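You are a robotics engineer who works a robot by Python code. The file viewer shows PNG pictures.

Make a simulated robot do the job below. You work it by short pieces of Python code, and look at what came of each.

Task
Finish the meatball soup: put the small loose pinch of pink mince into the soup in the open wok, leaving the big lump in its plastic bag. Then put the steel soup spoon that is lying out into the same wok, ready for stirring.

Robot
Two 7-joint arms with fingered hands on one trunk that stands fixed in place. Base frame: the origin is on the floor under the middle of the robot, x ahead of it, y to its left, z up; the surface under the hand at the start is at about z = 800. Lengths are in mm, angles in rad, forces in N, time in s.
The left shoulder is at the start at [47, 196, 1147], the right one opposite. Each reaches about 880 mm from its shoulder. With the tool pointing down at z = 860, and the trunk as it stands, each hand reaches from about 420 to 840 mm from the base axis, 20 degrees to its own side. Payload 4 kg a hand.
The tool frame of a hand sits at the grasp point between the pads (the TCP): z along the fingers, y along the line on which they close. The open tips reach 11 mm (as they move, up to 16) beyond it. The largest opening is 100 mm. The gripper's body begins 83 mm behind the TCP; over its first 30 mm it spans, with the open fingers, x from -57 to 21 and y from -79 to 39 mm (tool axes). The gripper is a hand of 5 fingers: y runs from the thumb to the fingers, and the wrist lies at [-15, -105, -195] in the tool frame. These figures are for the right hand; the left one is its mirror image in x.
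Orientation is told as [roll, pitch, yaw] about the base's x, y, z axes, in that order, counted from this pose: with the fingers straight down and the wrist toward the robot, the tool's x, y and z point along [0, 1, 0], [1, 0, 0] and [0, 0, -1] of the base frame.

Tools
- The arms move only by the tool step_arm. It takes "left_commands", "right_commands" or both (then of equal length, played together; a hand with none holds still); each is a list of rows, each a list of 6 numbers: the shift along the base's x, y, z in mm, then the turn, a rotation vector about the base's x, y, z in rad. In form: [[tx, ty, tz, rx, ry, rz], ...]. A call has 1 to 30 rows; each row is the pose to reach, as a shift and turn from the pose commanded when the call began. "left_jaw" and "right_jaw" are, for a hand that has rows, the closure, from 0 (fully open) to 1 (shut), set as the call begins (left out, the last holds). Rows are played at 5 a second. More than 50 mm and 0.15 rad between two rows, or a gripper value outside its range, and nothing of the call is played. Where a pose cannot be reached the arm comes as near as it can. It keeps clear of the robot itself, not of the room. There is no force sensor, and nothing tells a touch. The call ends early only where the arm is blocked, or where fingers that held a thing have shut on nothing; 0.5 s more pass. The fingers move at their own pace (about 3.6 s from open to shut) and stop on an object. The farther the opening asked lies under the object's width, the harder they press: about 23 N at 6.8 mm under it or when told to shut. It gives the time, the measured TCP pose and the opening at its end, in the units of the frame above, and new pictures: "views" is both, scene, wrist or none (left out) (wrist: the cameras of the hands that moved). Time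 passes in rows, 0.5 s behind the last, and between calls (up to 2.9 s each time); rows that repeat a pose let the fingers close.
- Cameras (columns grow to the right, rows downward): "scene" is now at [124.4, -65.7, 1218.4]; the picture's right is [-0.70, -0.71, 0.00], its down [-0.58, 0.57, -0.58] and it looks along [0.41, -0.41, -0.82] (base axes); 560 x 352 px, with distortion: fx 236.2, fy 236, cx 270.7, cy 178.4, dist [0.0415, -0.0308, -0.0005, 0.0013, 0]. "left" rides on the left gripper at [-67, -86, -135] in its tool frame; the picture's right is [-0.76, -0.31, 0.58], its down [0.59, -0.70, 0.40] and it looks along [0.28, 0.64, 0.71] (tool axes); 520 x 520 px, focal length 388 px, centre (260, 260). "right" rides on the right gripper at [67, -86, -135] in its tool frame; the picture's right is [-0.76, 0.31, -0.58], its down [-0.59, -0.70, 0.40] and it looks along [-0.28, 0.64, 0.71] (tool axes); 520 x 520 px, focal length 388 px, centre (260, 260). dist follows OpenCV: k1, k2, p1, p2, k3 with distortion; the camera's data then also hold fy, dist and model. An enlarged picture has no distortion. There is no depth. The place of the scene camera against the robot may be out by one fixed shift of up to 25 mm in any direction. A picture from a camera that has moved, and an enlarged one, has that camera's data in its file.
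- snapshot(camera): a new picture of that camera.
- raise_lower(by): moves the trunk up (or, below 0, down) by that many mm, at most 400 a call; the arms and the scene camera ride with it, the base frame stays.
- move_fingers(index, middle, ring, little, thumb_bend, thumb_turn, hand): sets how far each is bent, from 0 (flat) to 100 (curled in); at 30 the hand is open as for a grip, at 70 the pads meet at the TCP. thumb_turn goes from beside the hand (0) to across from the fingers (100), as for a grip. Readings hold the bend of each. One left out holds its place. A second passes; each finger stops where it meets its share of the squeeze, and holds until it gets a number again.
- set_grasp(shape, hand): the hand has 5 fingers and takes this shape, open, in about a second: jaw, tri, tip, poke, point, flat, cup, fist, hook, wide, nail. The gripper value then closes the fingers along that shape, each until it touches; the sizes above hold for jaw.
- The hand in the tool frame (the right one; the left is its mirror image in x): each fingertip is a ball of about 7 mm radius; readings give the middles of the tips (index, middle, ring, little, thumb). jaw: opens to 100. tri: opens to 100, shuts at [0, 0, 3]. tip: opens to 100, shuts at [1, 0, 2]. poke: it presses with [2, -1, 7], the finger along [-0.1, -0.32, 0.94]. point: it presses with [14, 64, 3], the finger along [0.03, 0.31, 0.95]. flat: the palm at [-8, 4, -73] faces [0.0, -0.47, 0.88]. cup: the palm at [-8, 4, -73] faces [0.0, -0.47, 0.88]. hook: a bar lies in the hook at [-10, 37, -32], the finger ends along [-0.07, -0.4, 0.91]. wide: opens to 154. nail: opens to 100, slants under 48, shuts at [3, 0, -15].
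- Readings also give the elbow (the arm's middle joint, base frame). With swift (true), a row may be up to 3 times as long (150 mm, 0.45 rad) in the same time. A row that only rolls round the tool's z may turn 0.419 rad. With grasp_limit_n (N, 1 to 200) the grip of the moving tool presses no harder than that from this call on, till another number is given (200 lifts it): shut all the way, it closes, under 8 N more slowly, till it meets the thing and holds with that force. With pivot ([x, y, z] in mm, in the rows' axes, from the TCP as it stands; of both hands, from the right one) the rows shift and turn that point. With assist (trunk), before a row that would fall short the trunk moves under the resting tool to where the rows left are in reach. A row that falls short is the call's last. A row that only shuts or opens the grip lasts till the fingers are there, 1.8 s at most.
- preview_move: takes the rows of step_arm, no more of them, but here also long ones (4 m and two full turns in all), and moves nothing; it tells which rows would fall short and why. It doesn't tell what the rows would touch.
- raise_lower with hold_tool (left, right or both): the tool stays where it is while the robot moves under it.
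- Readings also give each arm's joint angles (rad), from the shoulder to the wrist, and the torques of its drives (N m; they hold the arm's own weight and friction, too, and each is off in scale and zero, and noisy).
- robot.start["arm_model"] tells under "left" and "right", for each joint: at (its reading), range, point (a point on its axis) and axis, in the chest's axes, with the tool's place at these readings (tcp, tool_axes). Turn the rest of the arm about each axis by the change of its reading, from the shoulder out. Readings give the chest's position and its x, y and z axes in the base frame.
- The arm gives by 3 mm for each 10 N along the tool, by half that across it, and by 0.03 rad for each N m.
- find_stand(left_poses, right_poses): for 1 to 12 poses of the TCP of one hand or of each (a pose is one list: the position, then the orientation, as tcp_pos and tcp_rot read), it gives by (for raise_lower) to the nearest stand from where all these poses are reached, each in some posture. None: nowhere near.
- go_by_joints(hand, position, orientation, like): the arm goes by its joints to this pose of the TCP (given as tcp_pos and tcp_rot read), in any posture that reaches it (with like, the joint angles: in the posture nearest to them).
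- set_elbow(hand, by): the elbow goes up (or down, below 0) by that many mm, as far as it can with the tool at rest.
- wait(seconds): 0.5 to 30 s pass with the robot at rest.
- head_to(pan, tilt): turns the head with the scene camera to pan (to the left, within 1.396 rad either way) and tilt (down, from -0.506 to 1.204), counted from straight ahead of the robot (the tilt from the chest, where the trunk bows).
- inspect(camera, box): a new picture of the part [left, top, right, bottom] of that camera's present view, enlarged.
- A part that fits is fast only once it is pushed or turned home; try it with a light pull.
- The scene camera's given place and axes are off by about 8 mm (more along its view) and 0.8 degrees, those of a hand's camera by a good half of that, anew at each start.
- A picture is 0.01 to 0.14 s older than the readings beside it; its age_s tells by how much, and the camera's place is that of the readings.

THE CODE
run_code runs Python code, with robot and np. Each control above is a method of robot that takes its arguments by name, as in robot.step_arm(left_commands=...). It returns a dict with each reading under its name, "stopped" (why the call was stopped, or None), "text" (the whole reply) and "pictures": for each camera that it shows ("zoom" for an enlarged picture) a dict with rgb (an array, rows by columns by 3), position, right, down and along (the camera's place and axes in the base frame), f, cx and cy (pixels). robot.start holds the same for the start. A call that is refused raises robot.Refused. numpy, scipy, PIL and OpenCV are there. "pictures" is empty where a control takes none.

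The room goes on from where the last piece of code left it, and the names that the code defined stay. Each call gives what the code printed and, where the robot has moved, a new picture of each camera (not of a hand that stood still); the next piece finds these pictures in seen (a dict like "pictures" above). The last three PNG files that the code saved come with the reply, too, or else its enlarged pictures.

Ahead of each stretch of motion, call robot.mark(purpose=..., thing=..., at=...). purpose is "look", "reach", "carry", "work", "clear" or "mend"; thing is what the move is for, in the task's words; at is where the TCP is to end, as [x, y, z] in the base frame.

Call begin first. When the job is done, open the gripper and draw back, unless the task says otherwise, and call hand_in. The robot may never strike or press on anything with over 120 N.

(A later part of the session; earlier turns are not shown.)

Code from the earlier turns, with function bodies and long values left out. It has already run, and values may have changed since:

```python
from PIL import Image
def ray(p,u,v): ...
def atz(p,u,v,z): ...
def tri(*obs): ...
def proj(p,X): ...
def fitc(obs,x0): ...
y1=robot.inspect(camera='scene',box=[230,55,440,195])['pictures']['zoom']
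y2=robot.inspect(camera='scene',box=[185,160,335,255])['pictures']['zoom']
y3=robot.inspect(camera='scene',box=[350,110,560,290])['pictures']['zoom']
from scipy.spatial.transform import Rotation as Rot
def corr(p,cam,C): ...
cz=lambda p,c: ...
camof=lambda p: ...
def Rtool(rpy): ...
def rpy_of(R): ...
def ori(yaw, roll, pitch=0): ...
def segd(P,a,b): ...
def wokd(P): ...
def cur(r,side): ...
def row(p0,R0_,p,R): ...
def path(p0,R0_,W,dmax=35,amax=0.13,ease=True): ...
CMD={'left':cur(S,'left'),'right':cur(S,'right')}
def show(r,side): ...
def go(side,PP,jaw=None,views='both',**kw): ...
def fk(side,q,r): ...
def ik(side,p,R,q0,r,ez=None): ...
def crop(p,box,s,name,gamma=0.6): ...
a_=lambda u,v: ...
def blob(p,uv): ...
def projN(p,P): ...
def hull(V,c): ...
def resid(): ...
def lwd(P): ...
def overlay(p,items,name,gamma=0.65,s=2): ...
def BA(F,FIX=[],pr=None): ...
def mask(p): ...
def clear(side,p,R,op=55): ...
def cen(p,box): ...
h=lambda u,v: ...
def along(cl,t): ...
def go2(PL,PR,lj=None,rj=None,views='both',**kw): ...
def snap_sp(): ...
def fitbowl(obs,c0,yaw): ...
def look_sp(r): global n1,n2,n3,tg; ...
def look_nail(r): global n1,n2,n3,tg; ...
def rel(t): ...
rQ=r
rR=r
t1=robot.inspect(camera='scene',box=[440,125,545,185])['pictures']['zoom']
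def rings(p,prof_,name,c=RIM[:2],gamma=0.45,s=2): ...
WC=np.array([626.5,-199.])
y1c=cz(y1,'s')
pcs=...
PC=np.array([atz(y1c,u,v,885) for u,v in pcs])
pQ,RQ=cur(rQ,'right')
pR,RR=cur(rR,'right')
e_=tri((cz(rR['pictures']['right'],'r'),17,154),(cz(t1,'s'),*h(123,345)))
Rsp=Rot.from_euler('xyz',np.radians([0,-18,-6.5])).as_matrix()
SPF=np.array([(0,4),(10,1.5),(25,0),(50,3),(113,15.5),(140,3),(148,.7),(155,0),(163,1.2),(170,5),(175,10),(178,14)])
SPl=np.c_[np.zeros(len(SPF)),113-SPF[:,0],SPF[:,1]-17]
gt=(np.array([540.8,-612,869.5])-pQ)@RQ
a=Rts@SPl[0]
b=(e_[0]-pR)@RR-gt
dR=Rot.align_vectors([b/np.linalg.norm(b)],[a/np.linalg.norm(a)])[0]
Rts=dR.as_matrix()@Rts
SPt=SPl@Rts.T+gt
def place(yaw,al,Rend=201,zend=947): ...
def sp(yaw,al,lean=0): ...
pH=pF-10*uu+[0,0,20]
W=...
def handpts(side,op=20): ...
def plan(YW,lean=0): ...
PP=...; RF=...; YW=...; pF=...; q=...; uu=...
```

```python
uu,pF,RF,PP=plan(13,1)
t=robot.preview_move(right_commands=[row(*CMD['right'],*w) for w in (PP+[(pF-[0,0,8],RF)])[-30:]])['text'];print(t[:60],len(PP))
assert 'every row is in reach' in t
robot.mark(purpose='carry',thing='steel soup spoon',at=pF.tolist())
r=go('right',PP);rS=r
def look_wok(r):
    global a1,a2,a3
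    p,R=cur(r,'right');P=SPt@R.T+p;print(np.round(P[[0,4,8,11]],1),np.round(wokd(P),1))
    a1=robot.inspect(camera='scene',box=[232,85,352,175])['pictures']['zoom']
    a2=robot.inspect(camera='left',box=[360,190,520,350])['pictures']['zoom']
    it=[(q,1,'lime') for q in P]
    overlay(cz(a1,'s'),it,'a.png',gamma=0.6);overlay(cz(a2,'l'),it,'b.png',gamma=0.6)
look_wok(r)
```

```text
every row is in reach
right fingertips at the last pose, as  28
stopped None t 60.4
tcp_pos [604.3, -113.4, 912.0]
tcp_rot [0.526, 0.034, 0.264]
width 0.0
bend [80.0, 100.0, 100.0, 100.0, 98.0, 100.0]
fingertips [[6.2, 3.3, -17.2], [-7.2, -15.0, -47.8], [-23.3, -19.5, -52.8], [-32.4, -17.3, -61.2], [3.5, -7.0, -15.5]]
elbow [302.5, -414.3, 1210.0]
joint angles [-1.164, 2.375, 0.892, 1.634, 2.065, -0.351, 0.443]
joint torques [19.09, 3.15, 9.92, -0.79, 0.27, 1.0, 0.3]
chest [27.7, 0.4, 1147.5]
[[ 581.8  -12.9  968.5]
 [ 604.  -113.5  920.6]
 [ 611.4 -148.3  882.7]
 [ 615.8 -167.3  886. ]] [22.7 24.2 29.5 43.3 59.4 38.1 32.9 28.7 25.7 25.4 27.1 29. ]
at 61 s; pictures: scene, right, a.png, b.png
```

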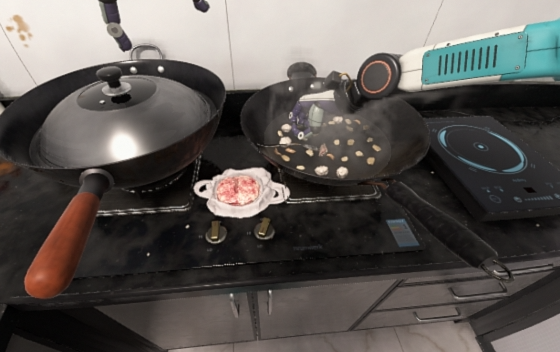

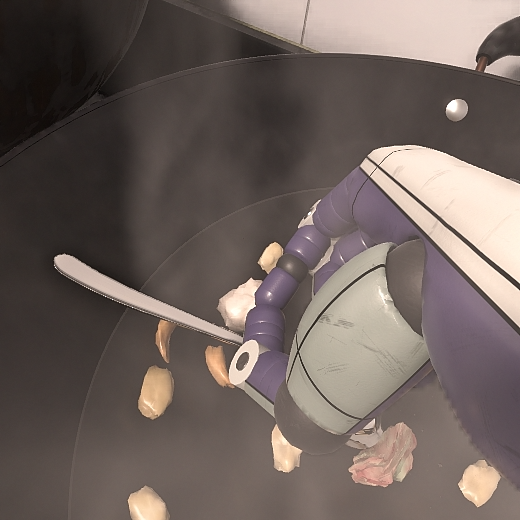

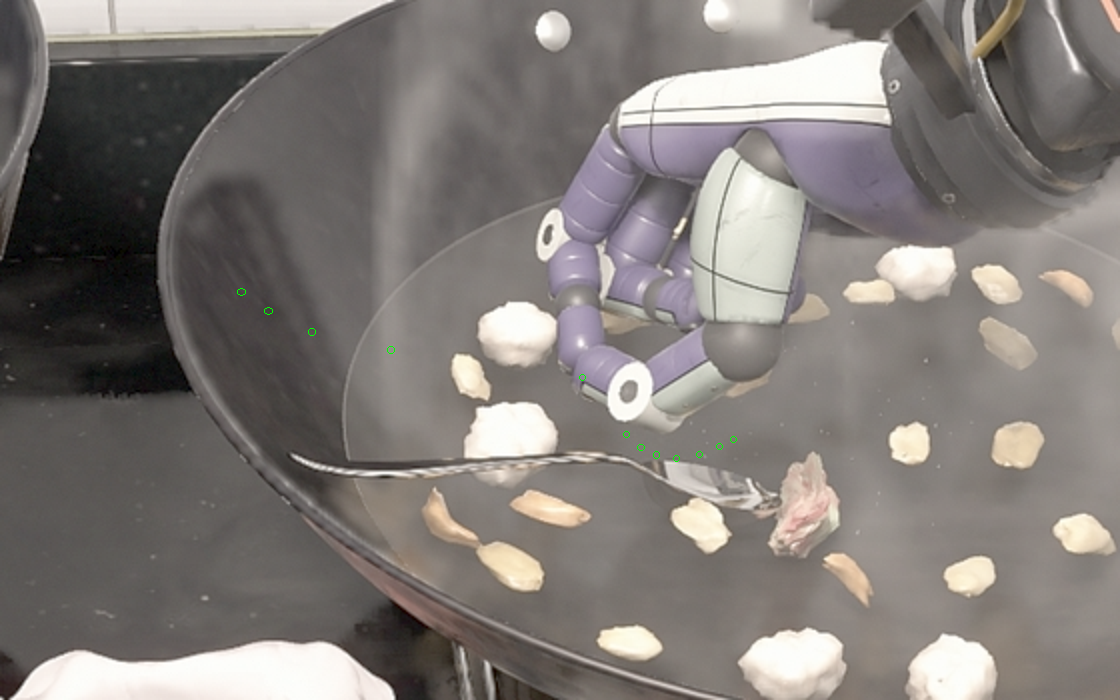

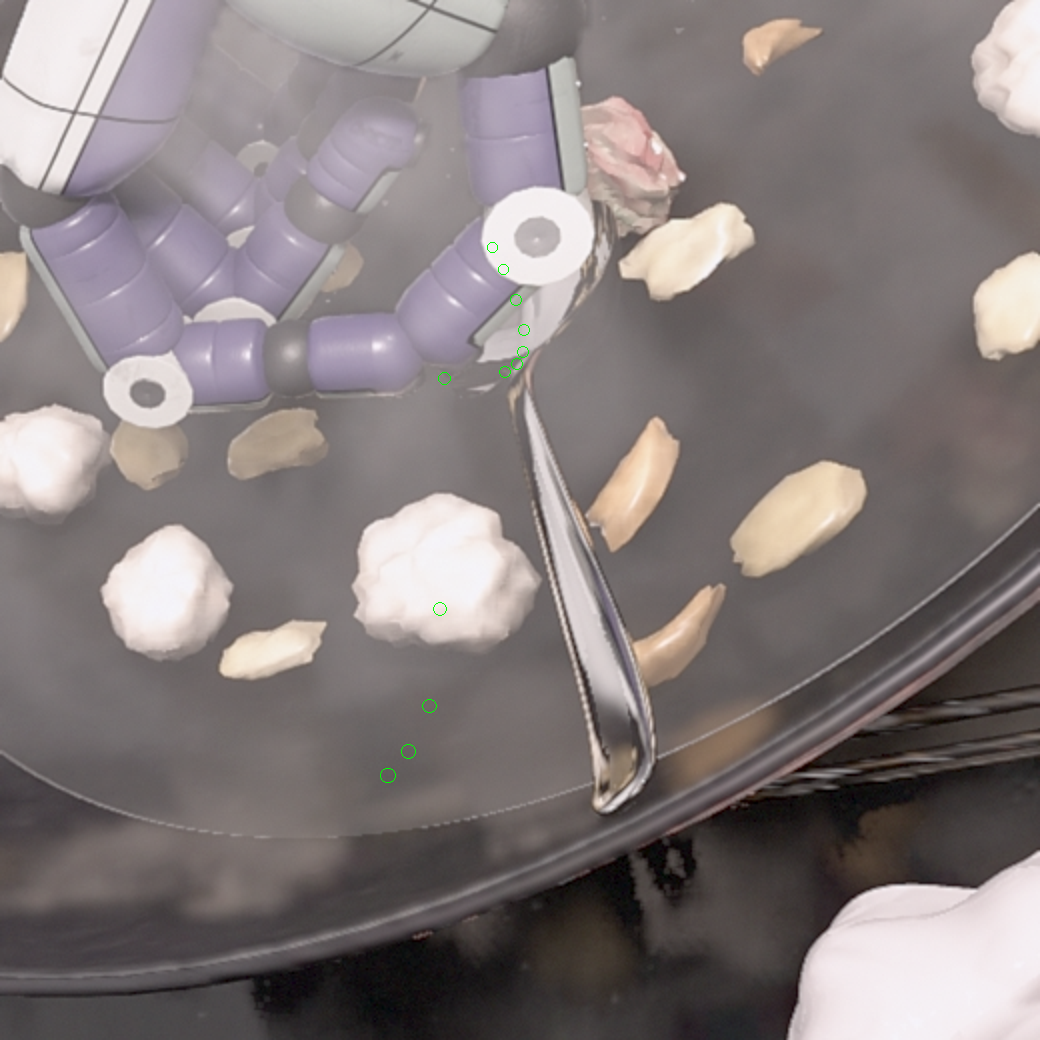

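```python
RS=cz(rS['pictures']['right'],'r');a1c=cz(a1,'s');a2c=cz(a2,'l')
def rr(t):return np.round(t[0],1),round(float(np.linalg.norm(t[0][:2]-WC))),t[1]
print('end',rr(tri((RS,55,261),(a1c,*h(290,454)),(a2c,*h(608,810)))))
print('neck',rr(tri((a1c,*h(643,466)),(a2c,*h(524,362)))))
print('pinch',rr(tri((RS,384,456),(a1c,*h(806,510)))))
print('piece',rr(tri((RS,156,392),(a1c,*h(512,566)),(a2c,*h(797,517)))),rr(tri((RS,286,448),(a1c,*h(702,525)),(a2c,*h(688,250)))))
clL=np.array([(608,810),(620,740),(598,650),(570,550),(540,450),(520,395),(524,362)])
for uv in [(340,469),(400,469),(460,465),(520,461),(580,457)]:
    print(rr(min([tri((a1c,*h(*uv)),(a2c,*h(*along(clL,t)))) for t in np.linspace(0,6,500)],key=lambda a:a[1][0])))
b1=robot.inspect(camera='scene',box=[255,125,335,175])['pictures']['zoom'];overlay(b1,[],'a.png',gamma=0.7)
b2=robot.inspect(camera='right',box=[30,130,420,520])['pictures']['zoom'];overlay(b2,[],'b.png',gamma=0.8)
```

```text
end (array([572.4, -24.7, 922.6]), 182, [1.3, 1.6, 2.7])
neck (array([ 609.5, -138.3,  883.4]), 63, [1.8, 1.8])
pinch (array([ 605.1, -191.6,  864.1]), 23, [0.5, 0.5])
piece (array([560.5, -88.9, 887.3]), 128, [0.6, 1.9, 2.1]) (array([ 575.8, -149.3,  886.4]), 71, [1.1, 1.6, 2.6])
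(array([583.8, -39.2, 905.7]), 165, [0.0, 0.0])
(array([585.6, -57.2, 903.3]), 148, [0.0, 0.0])
(array([591. , -76. , 899.6]), 128, [0.0, 0.0])
(array([597.3, -95.3, 895.2]), 108, [0.0, 0.0])
(array([ 604. , -115.4,  890.5]), 87, [0.0, 0.0])
at 62 s; pictures: a.png, b.png
```

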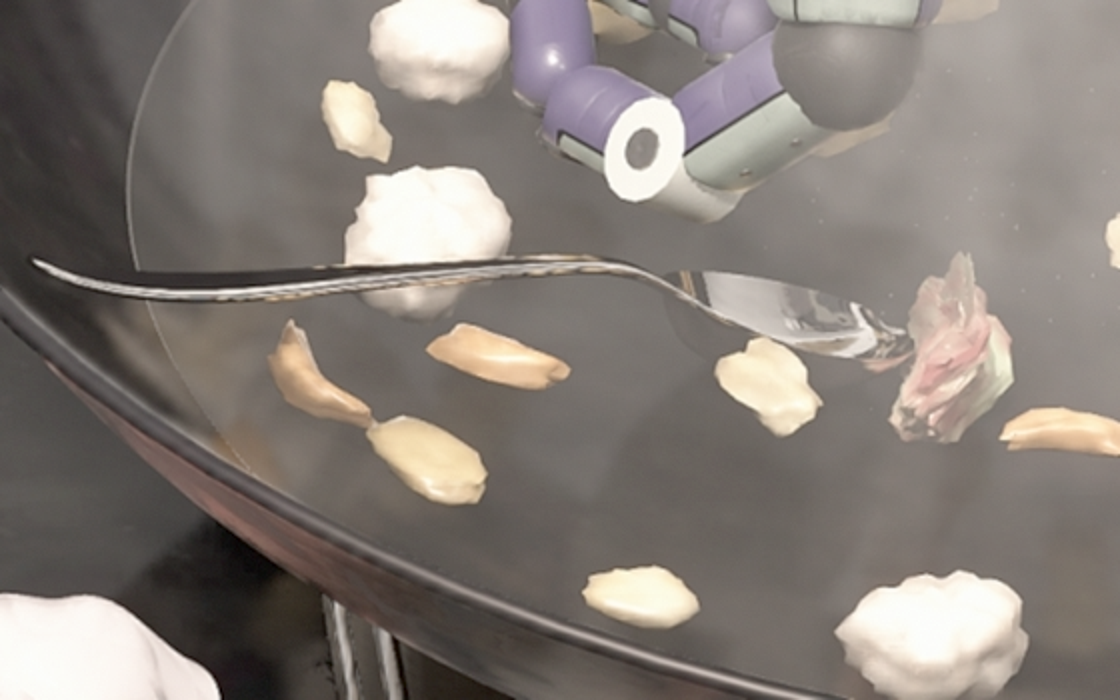

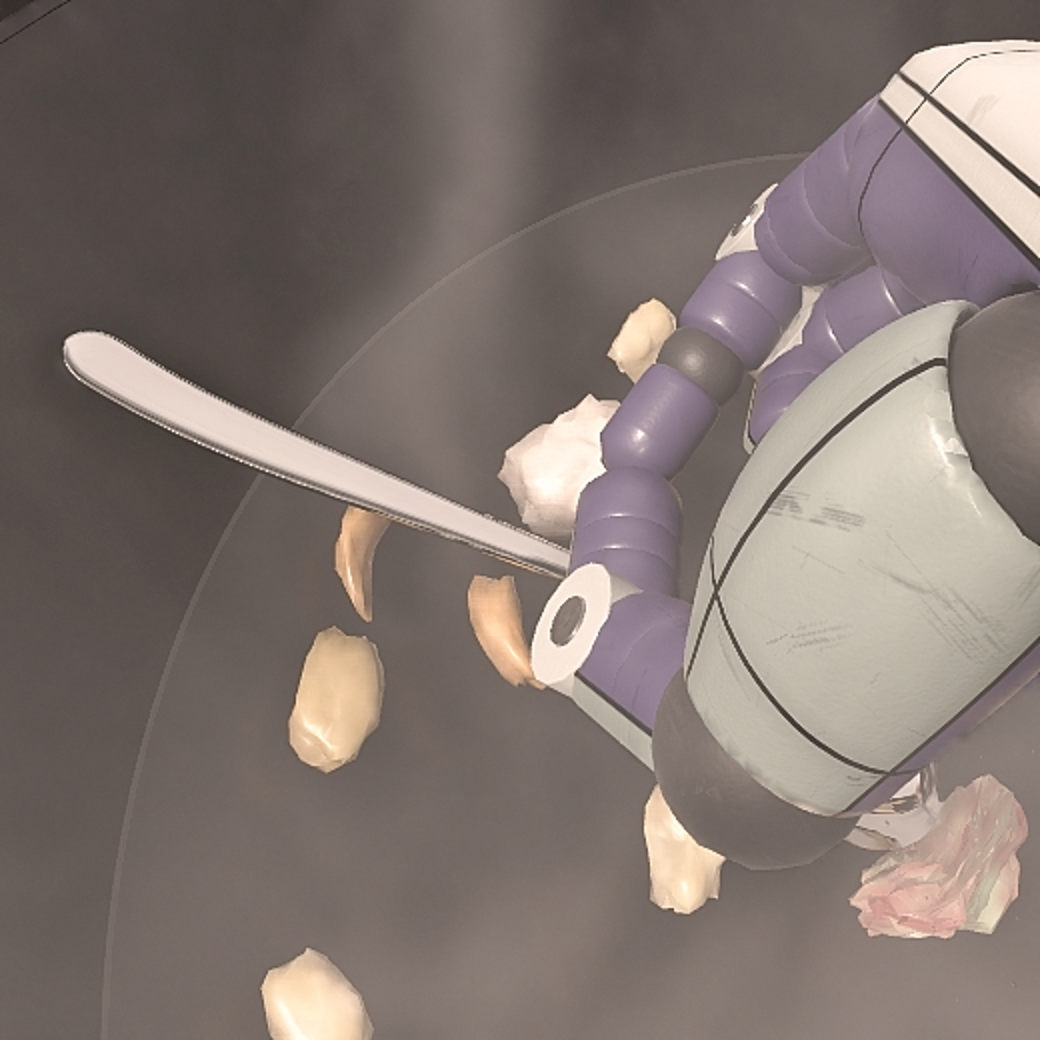

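```python
RH=np.array([500,-460,1130.])
PP=path(*CMD['right'],[([596,-165,1010],ori(12,20,0)),(RH,ori(0,0,0))],dmax=35)
t=robot.preview_move(right_commands=[row(*CMD['right'],*w) for w in PP])['text'];print(t[:60],[round(min(clear('right',p,R)['wok'],clear('right',p,R)['h'])) for p,R in PP])
assert 'every row is in reach' in t
robot.mark(purpose='clear',thing='steel soup spoon',at=RH.tolist())
r=go('right',PP,jaw=0.0)
f1=robot.inspect(camera='scene',box=[230,55,440,195])['pictures']['zoom']
f2=robot.inspect(camera='scene',box=[185,160,335,255])['pictures']['zoom']
f3=robot.inspect(camera='scene',box=[350,110,560,290])['pictures']['zoom']
f4=robot.inspect(camera='left',box=[320,130,520,350])['pictures']['zoom']
Image.fromarray(np.vstack([np.hstack([a['rgb'],b['rgb']]) for a,b in ((y1,f1),(y2,f2),(y3,f3))])).save('a.png');overlay(f4,[],'b.png',gamma=0.7)
```

```text
every row is in reach
right fingertips at the last pose, as  [62, 88, 122, 134, 136, 141, 147, 155, 163, 163, 167, 173, 183, 194, 200]
stopped None t 65.4
tcp_pos [499.8, -460.8, 1133.8]
tcp_rot [0.005, -0.003, -0.001]
width 99.0
bend [30.0, 91.0, 93.0, 96.0, 27.0, 98.0]
fingertips [[0.6, 55.2, -0.6], [-9.2, -12.3, -32.9], [-24.5, -15.1, -40.2], [-32.4, -16.2, -48.7], [0.4, -58.0, 3.1]]
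elbow [91.1, -521.0, 1248.2]
joint angles [-0.063, 1.845, 0.436, 1.7, 1.726, -1.171, 0.262]
joint torques [9.45, 16.38, 10.36, -1.08, 0.08, 1.02, 0.41]
chest [27.8, 0.5, 1148.1]
at 65 s; pictures: scene, right, a.png, b.png
```

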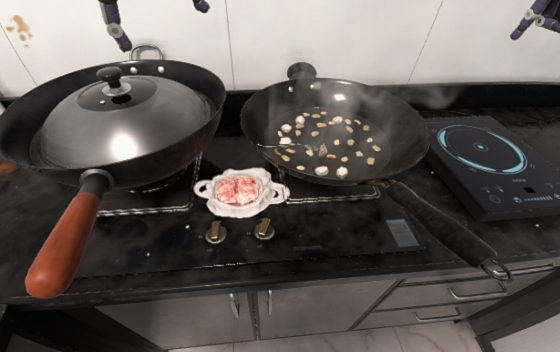

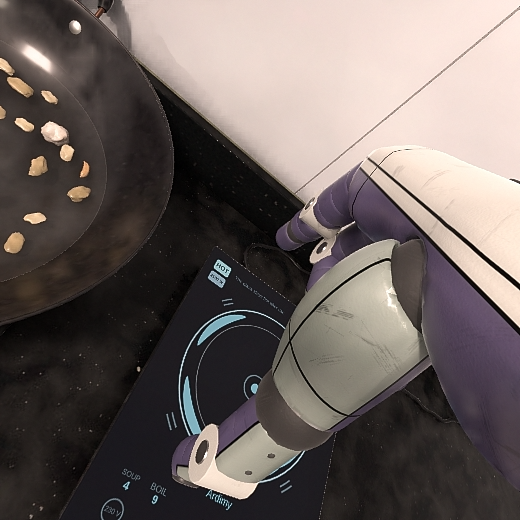

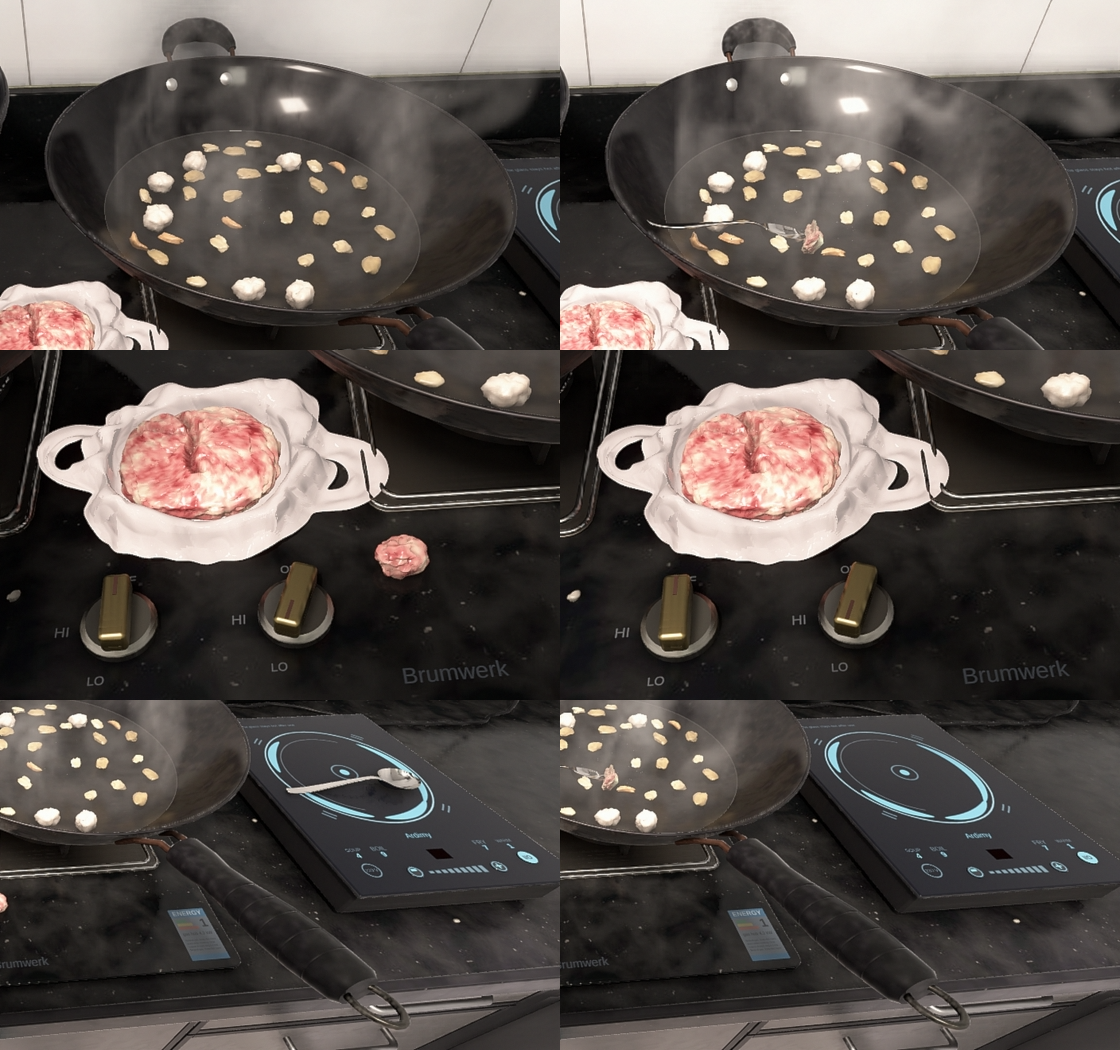

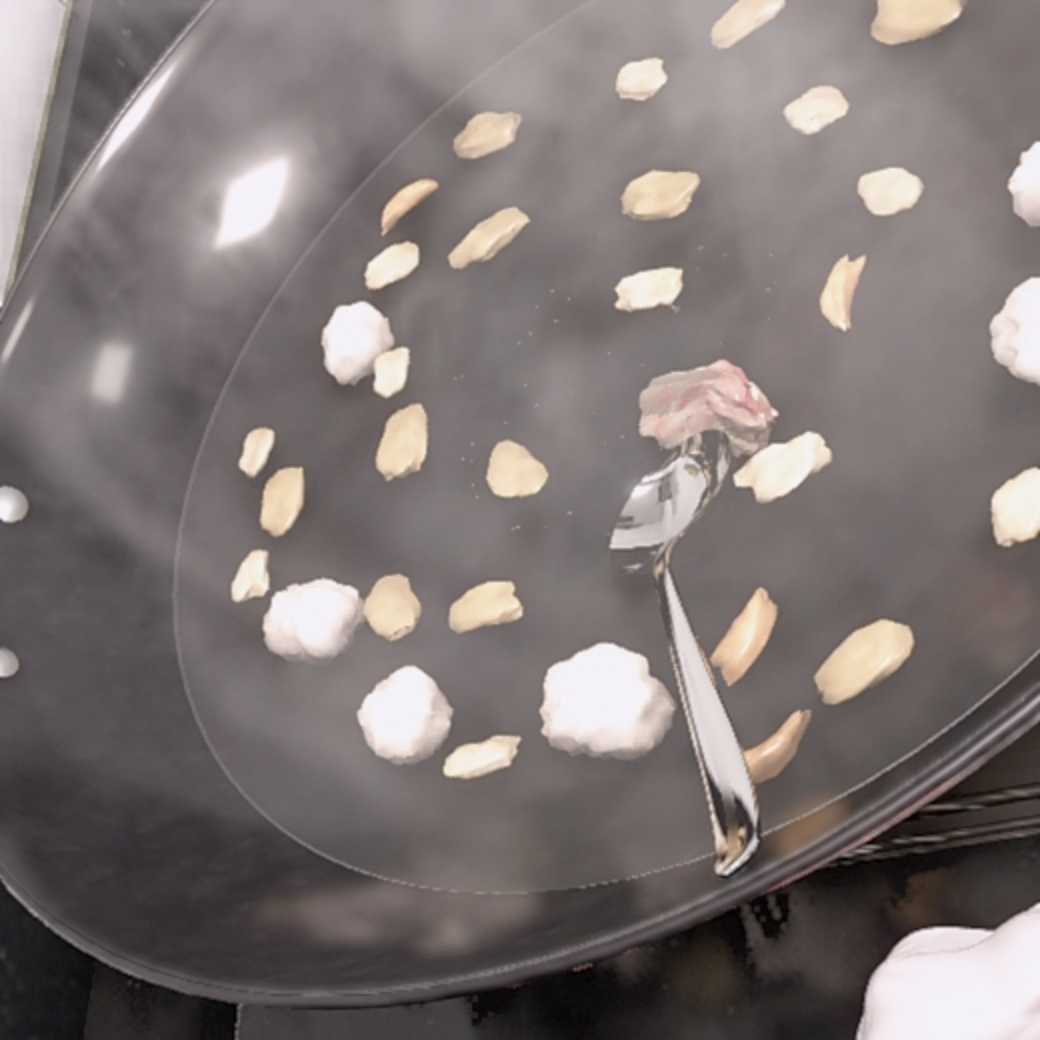

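```python
f1c=cz(f1,'s');f4c=cz(f4,'l')
print('end now',rr(tri((f1c,88,221),(f4c,*h(724,874)))),'before',rr(tri((a1c,*h(290,454)),(a2c,*h(608,810)))))
print('bowl',rr(tri((f1c,224,232),(f4c,*h(672,500)))),'mince',rr(tri((f1c,252,237),(f4c,*h(708,405)))))
print('sliver moved',np.linalg.norm(atz(f1c,272,252,885)-atz(cz(y1,'s'),232,222,885)))
b3=robot.inspect(camera='scene',box=[255,125,335,175])['pictures']['zoom']
Image.fromarray(np.vstack([b1['rgb'],b3['rgb']])).save('a.png')
```

```text
end now (array([576.8, -26.4, 918.6]), 180, [1.7, 1.7]) before (array([575.5, -25.7, 920. ]), 181, [1.8, 1.8])
bowl (array([ 616.9, -165.6,  866.9]), 35, [1.9, 1.9]) mince (array([ 605.6, -191.8,  868.2]), 22, [2.2, 2.2])
sliver moved 54.53968610432688
at 65 s; pictures: a.png
```

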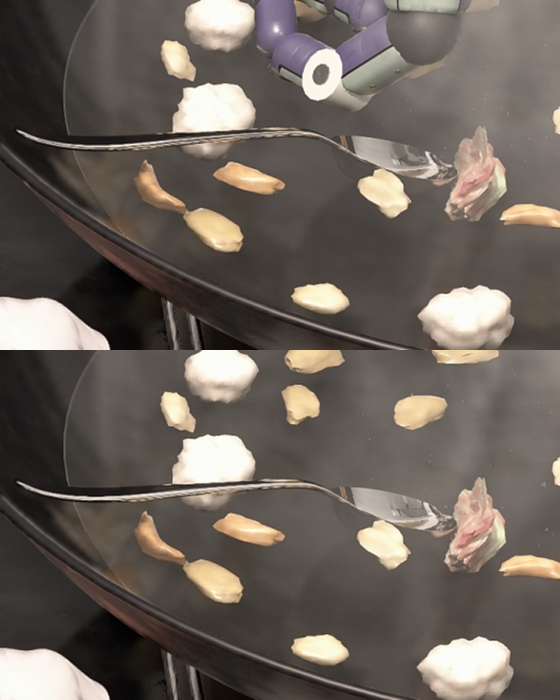

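Request:
hand_in()

```text
Handed in.
```

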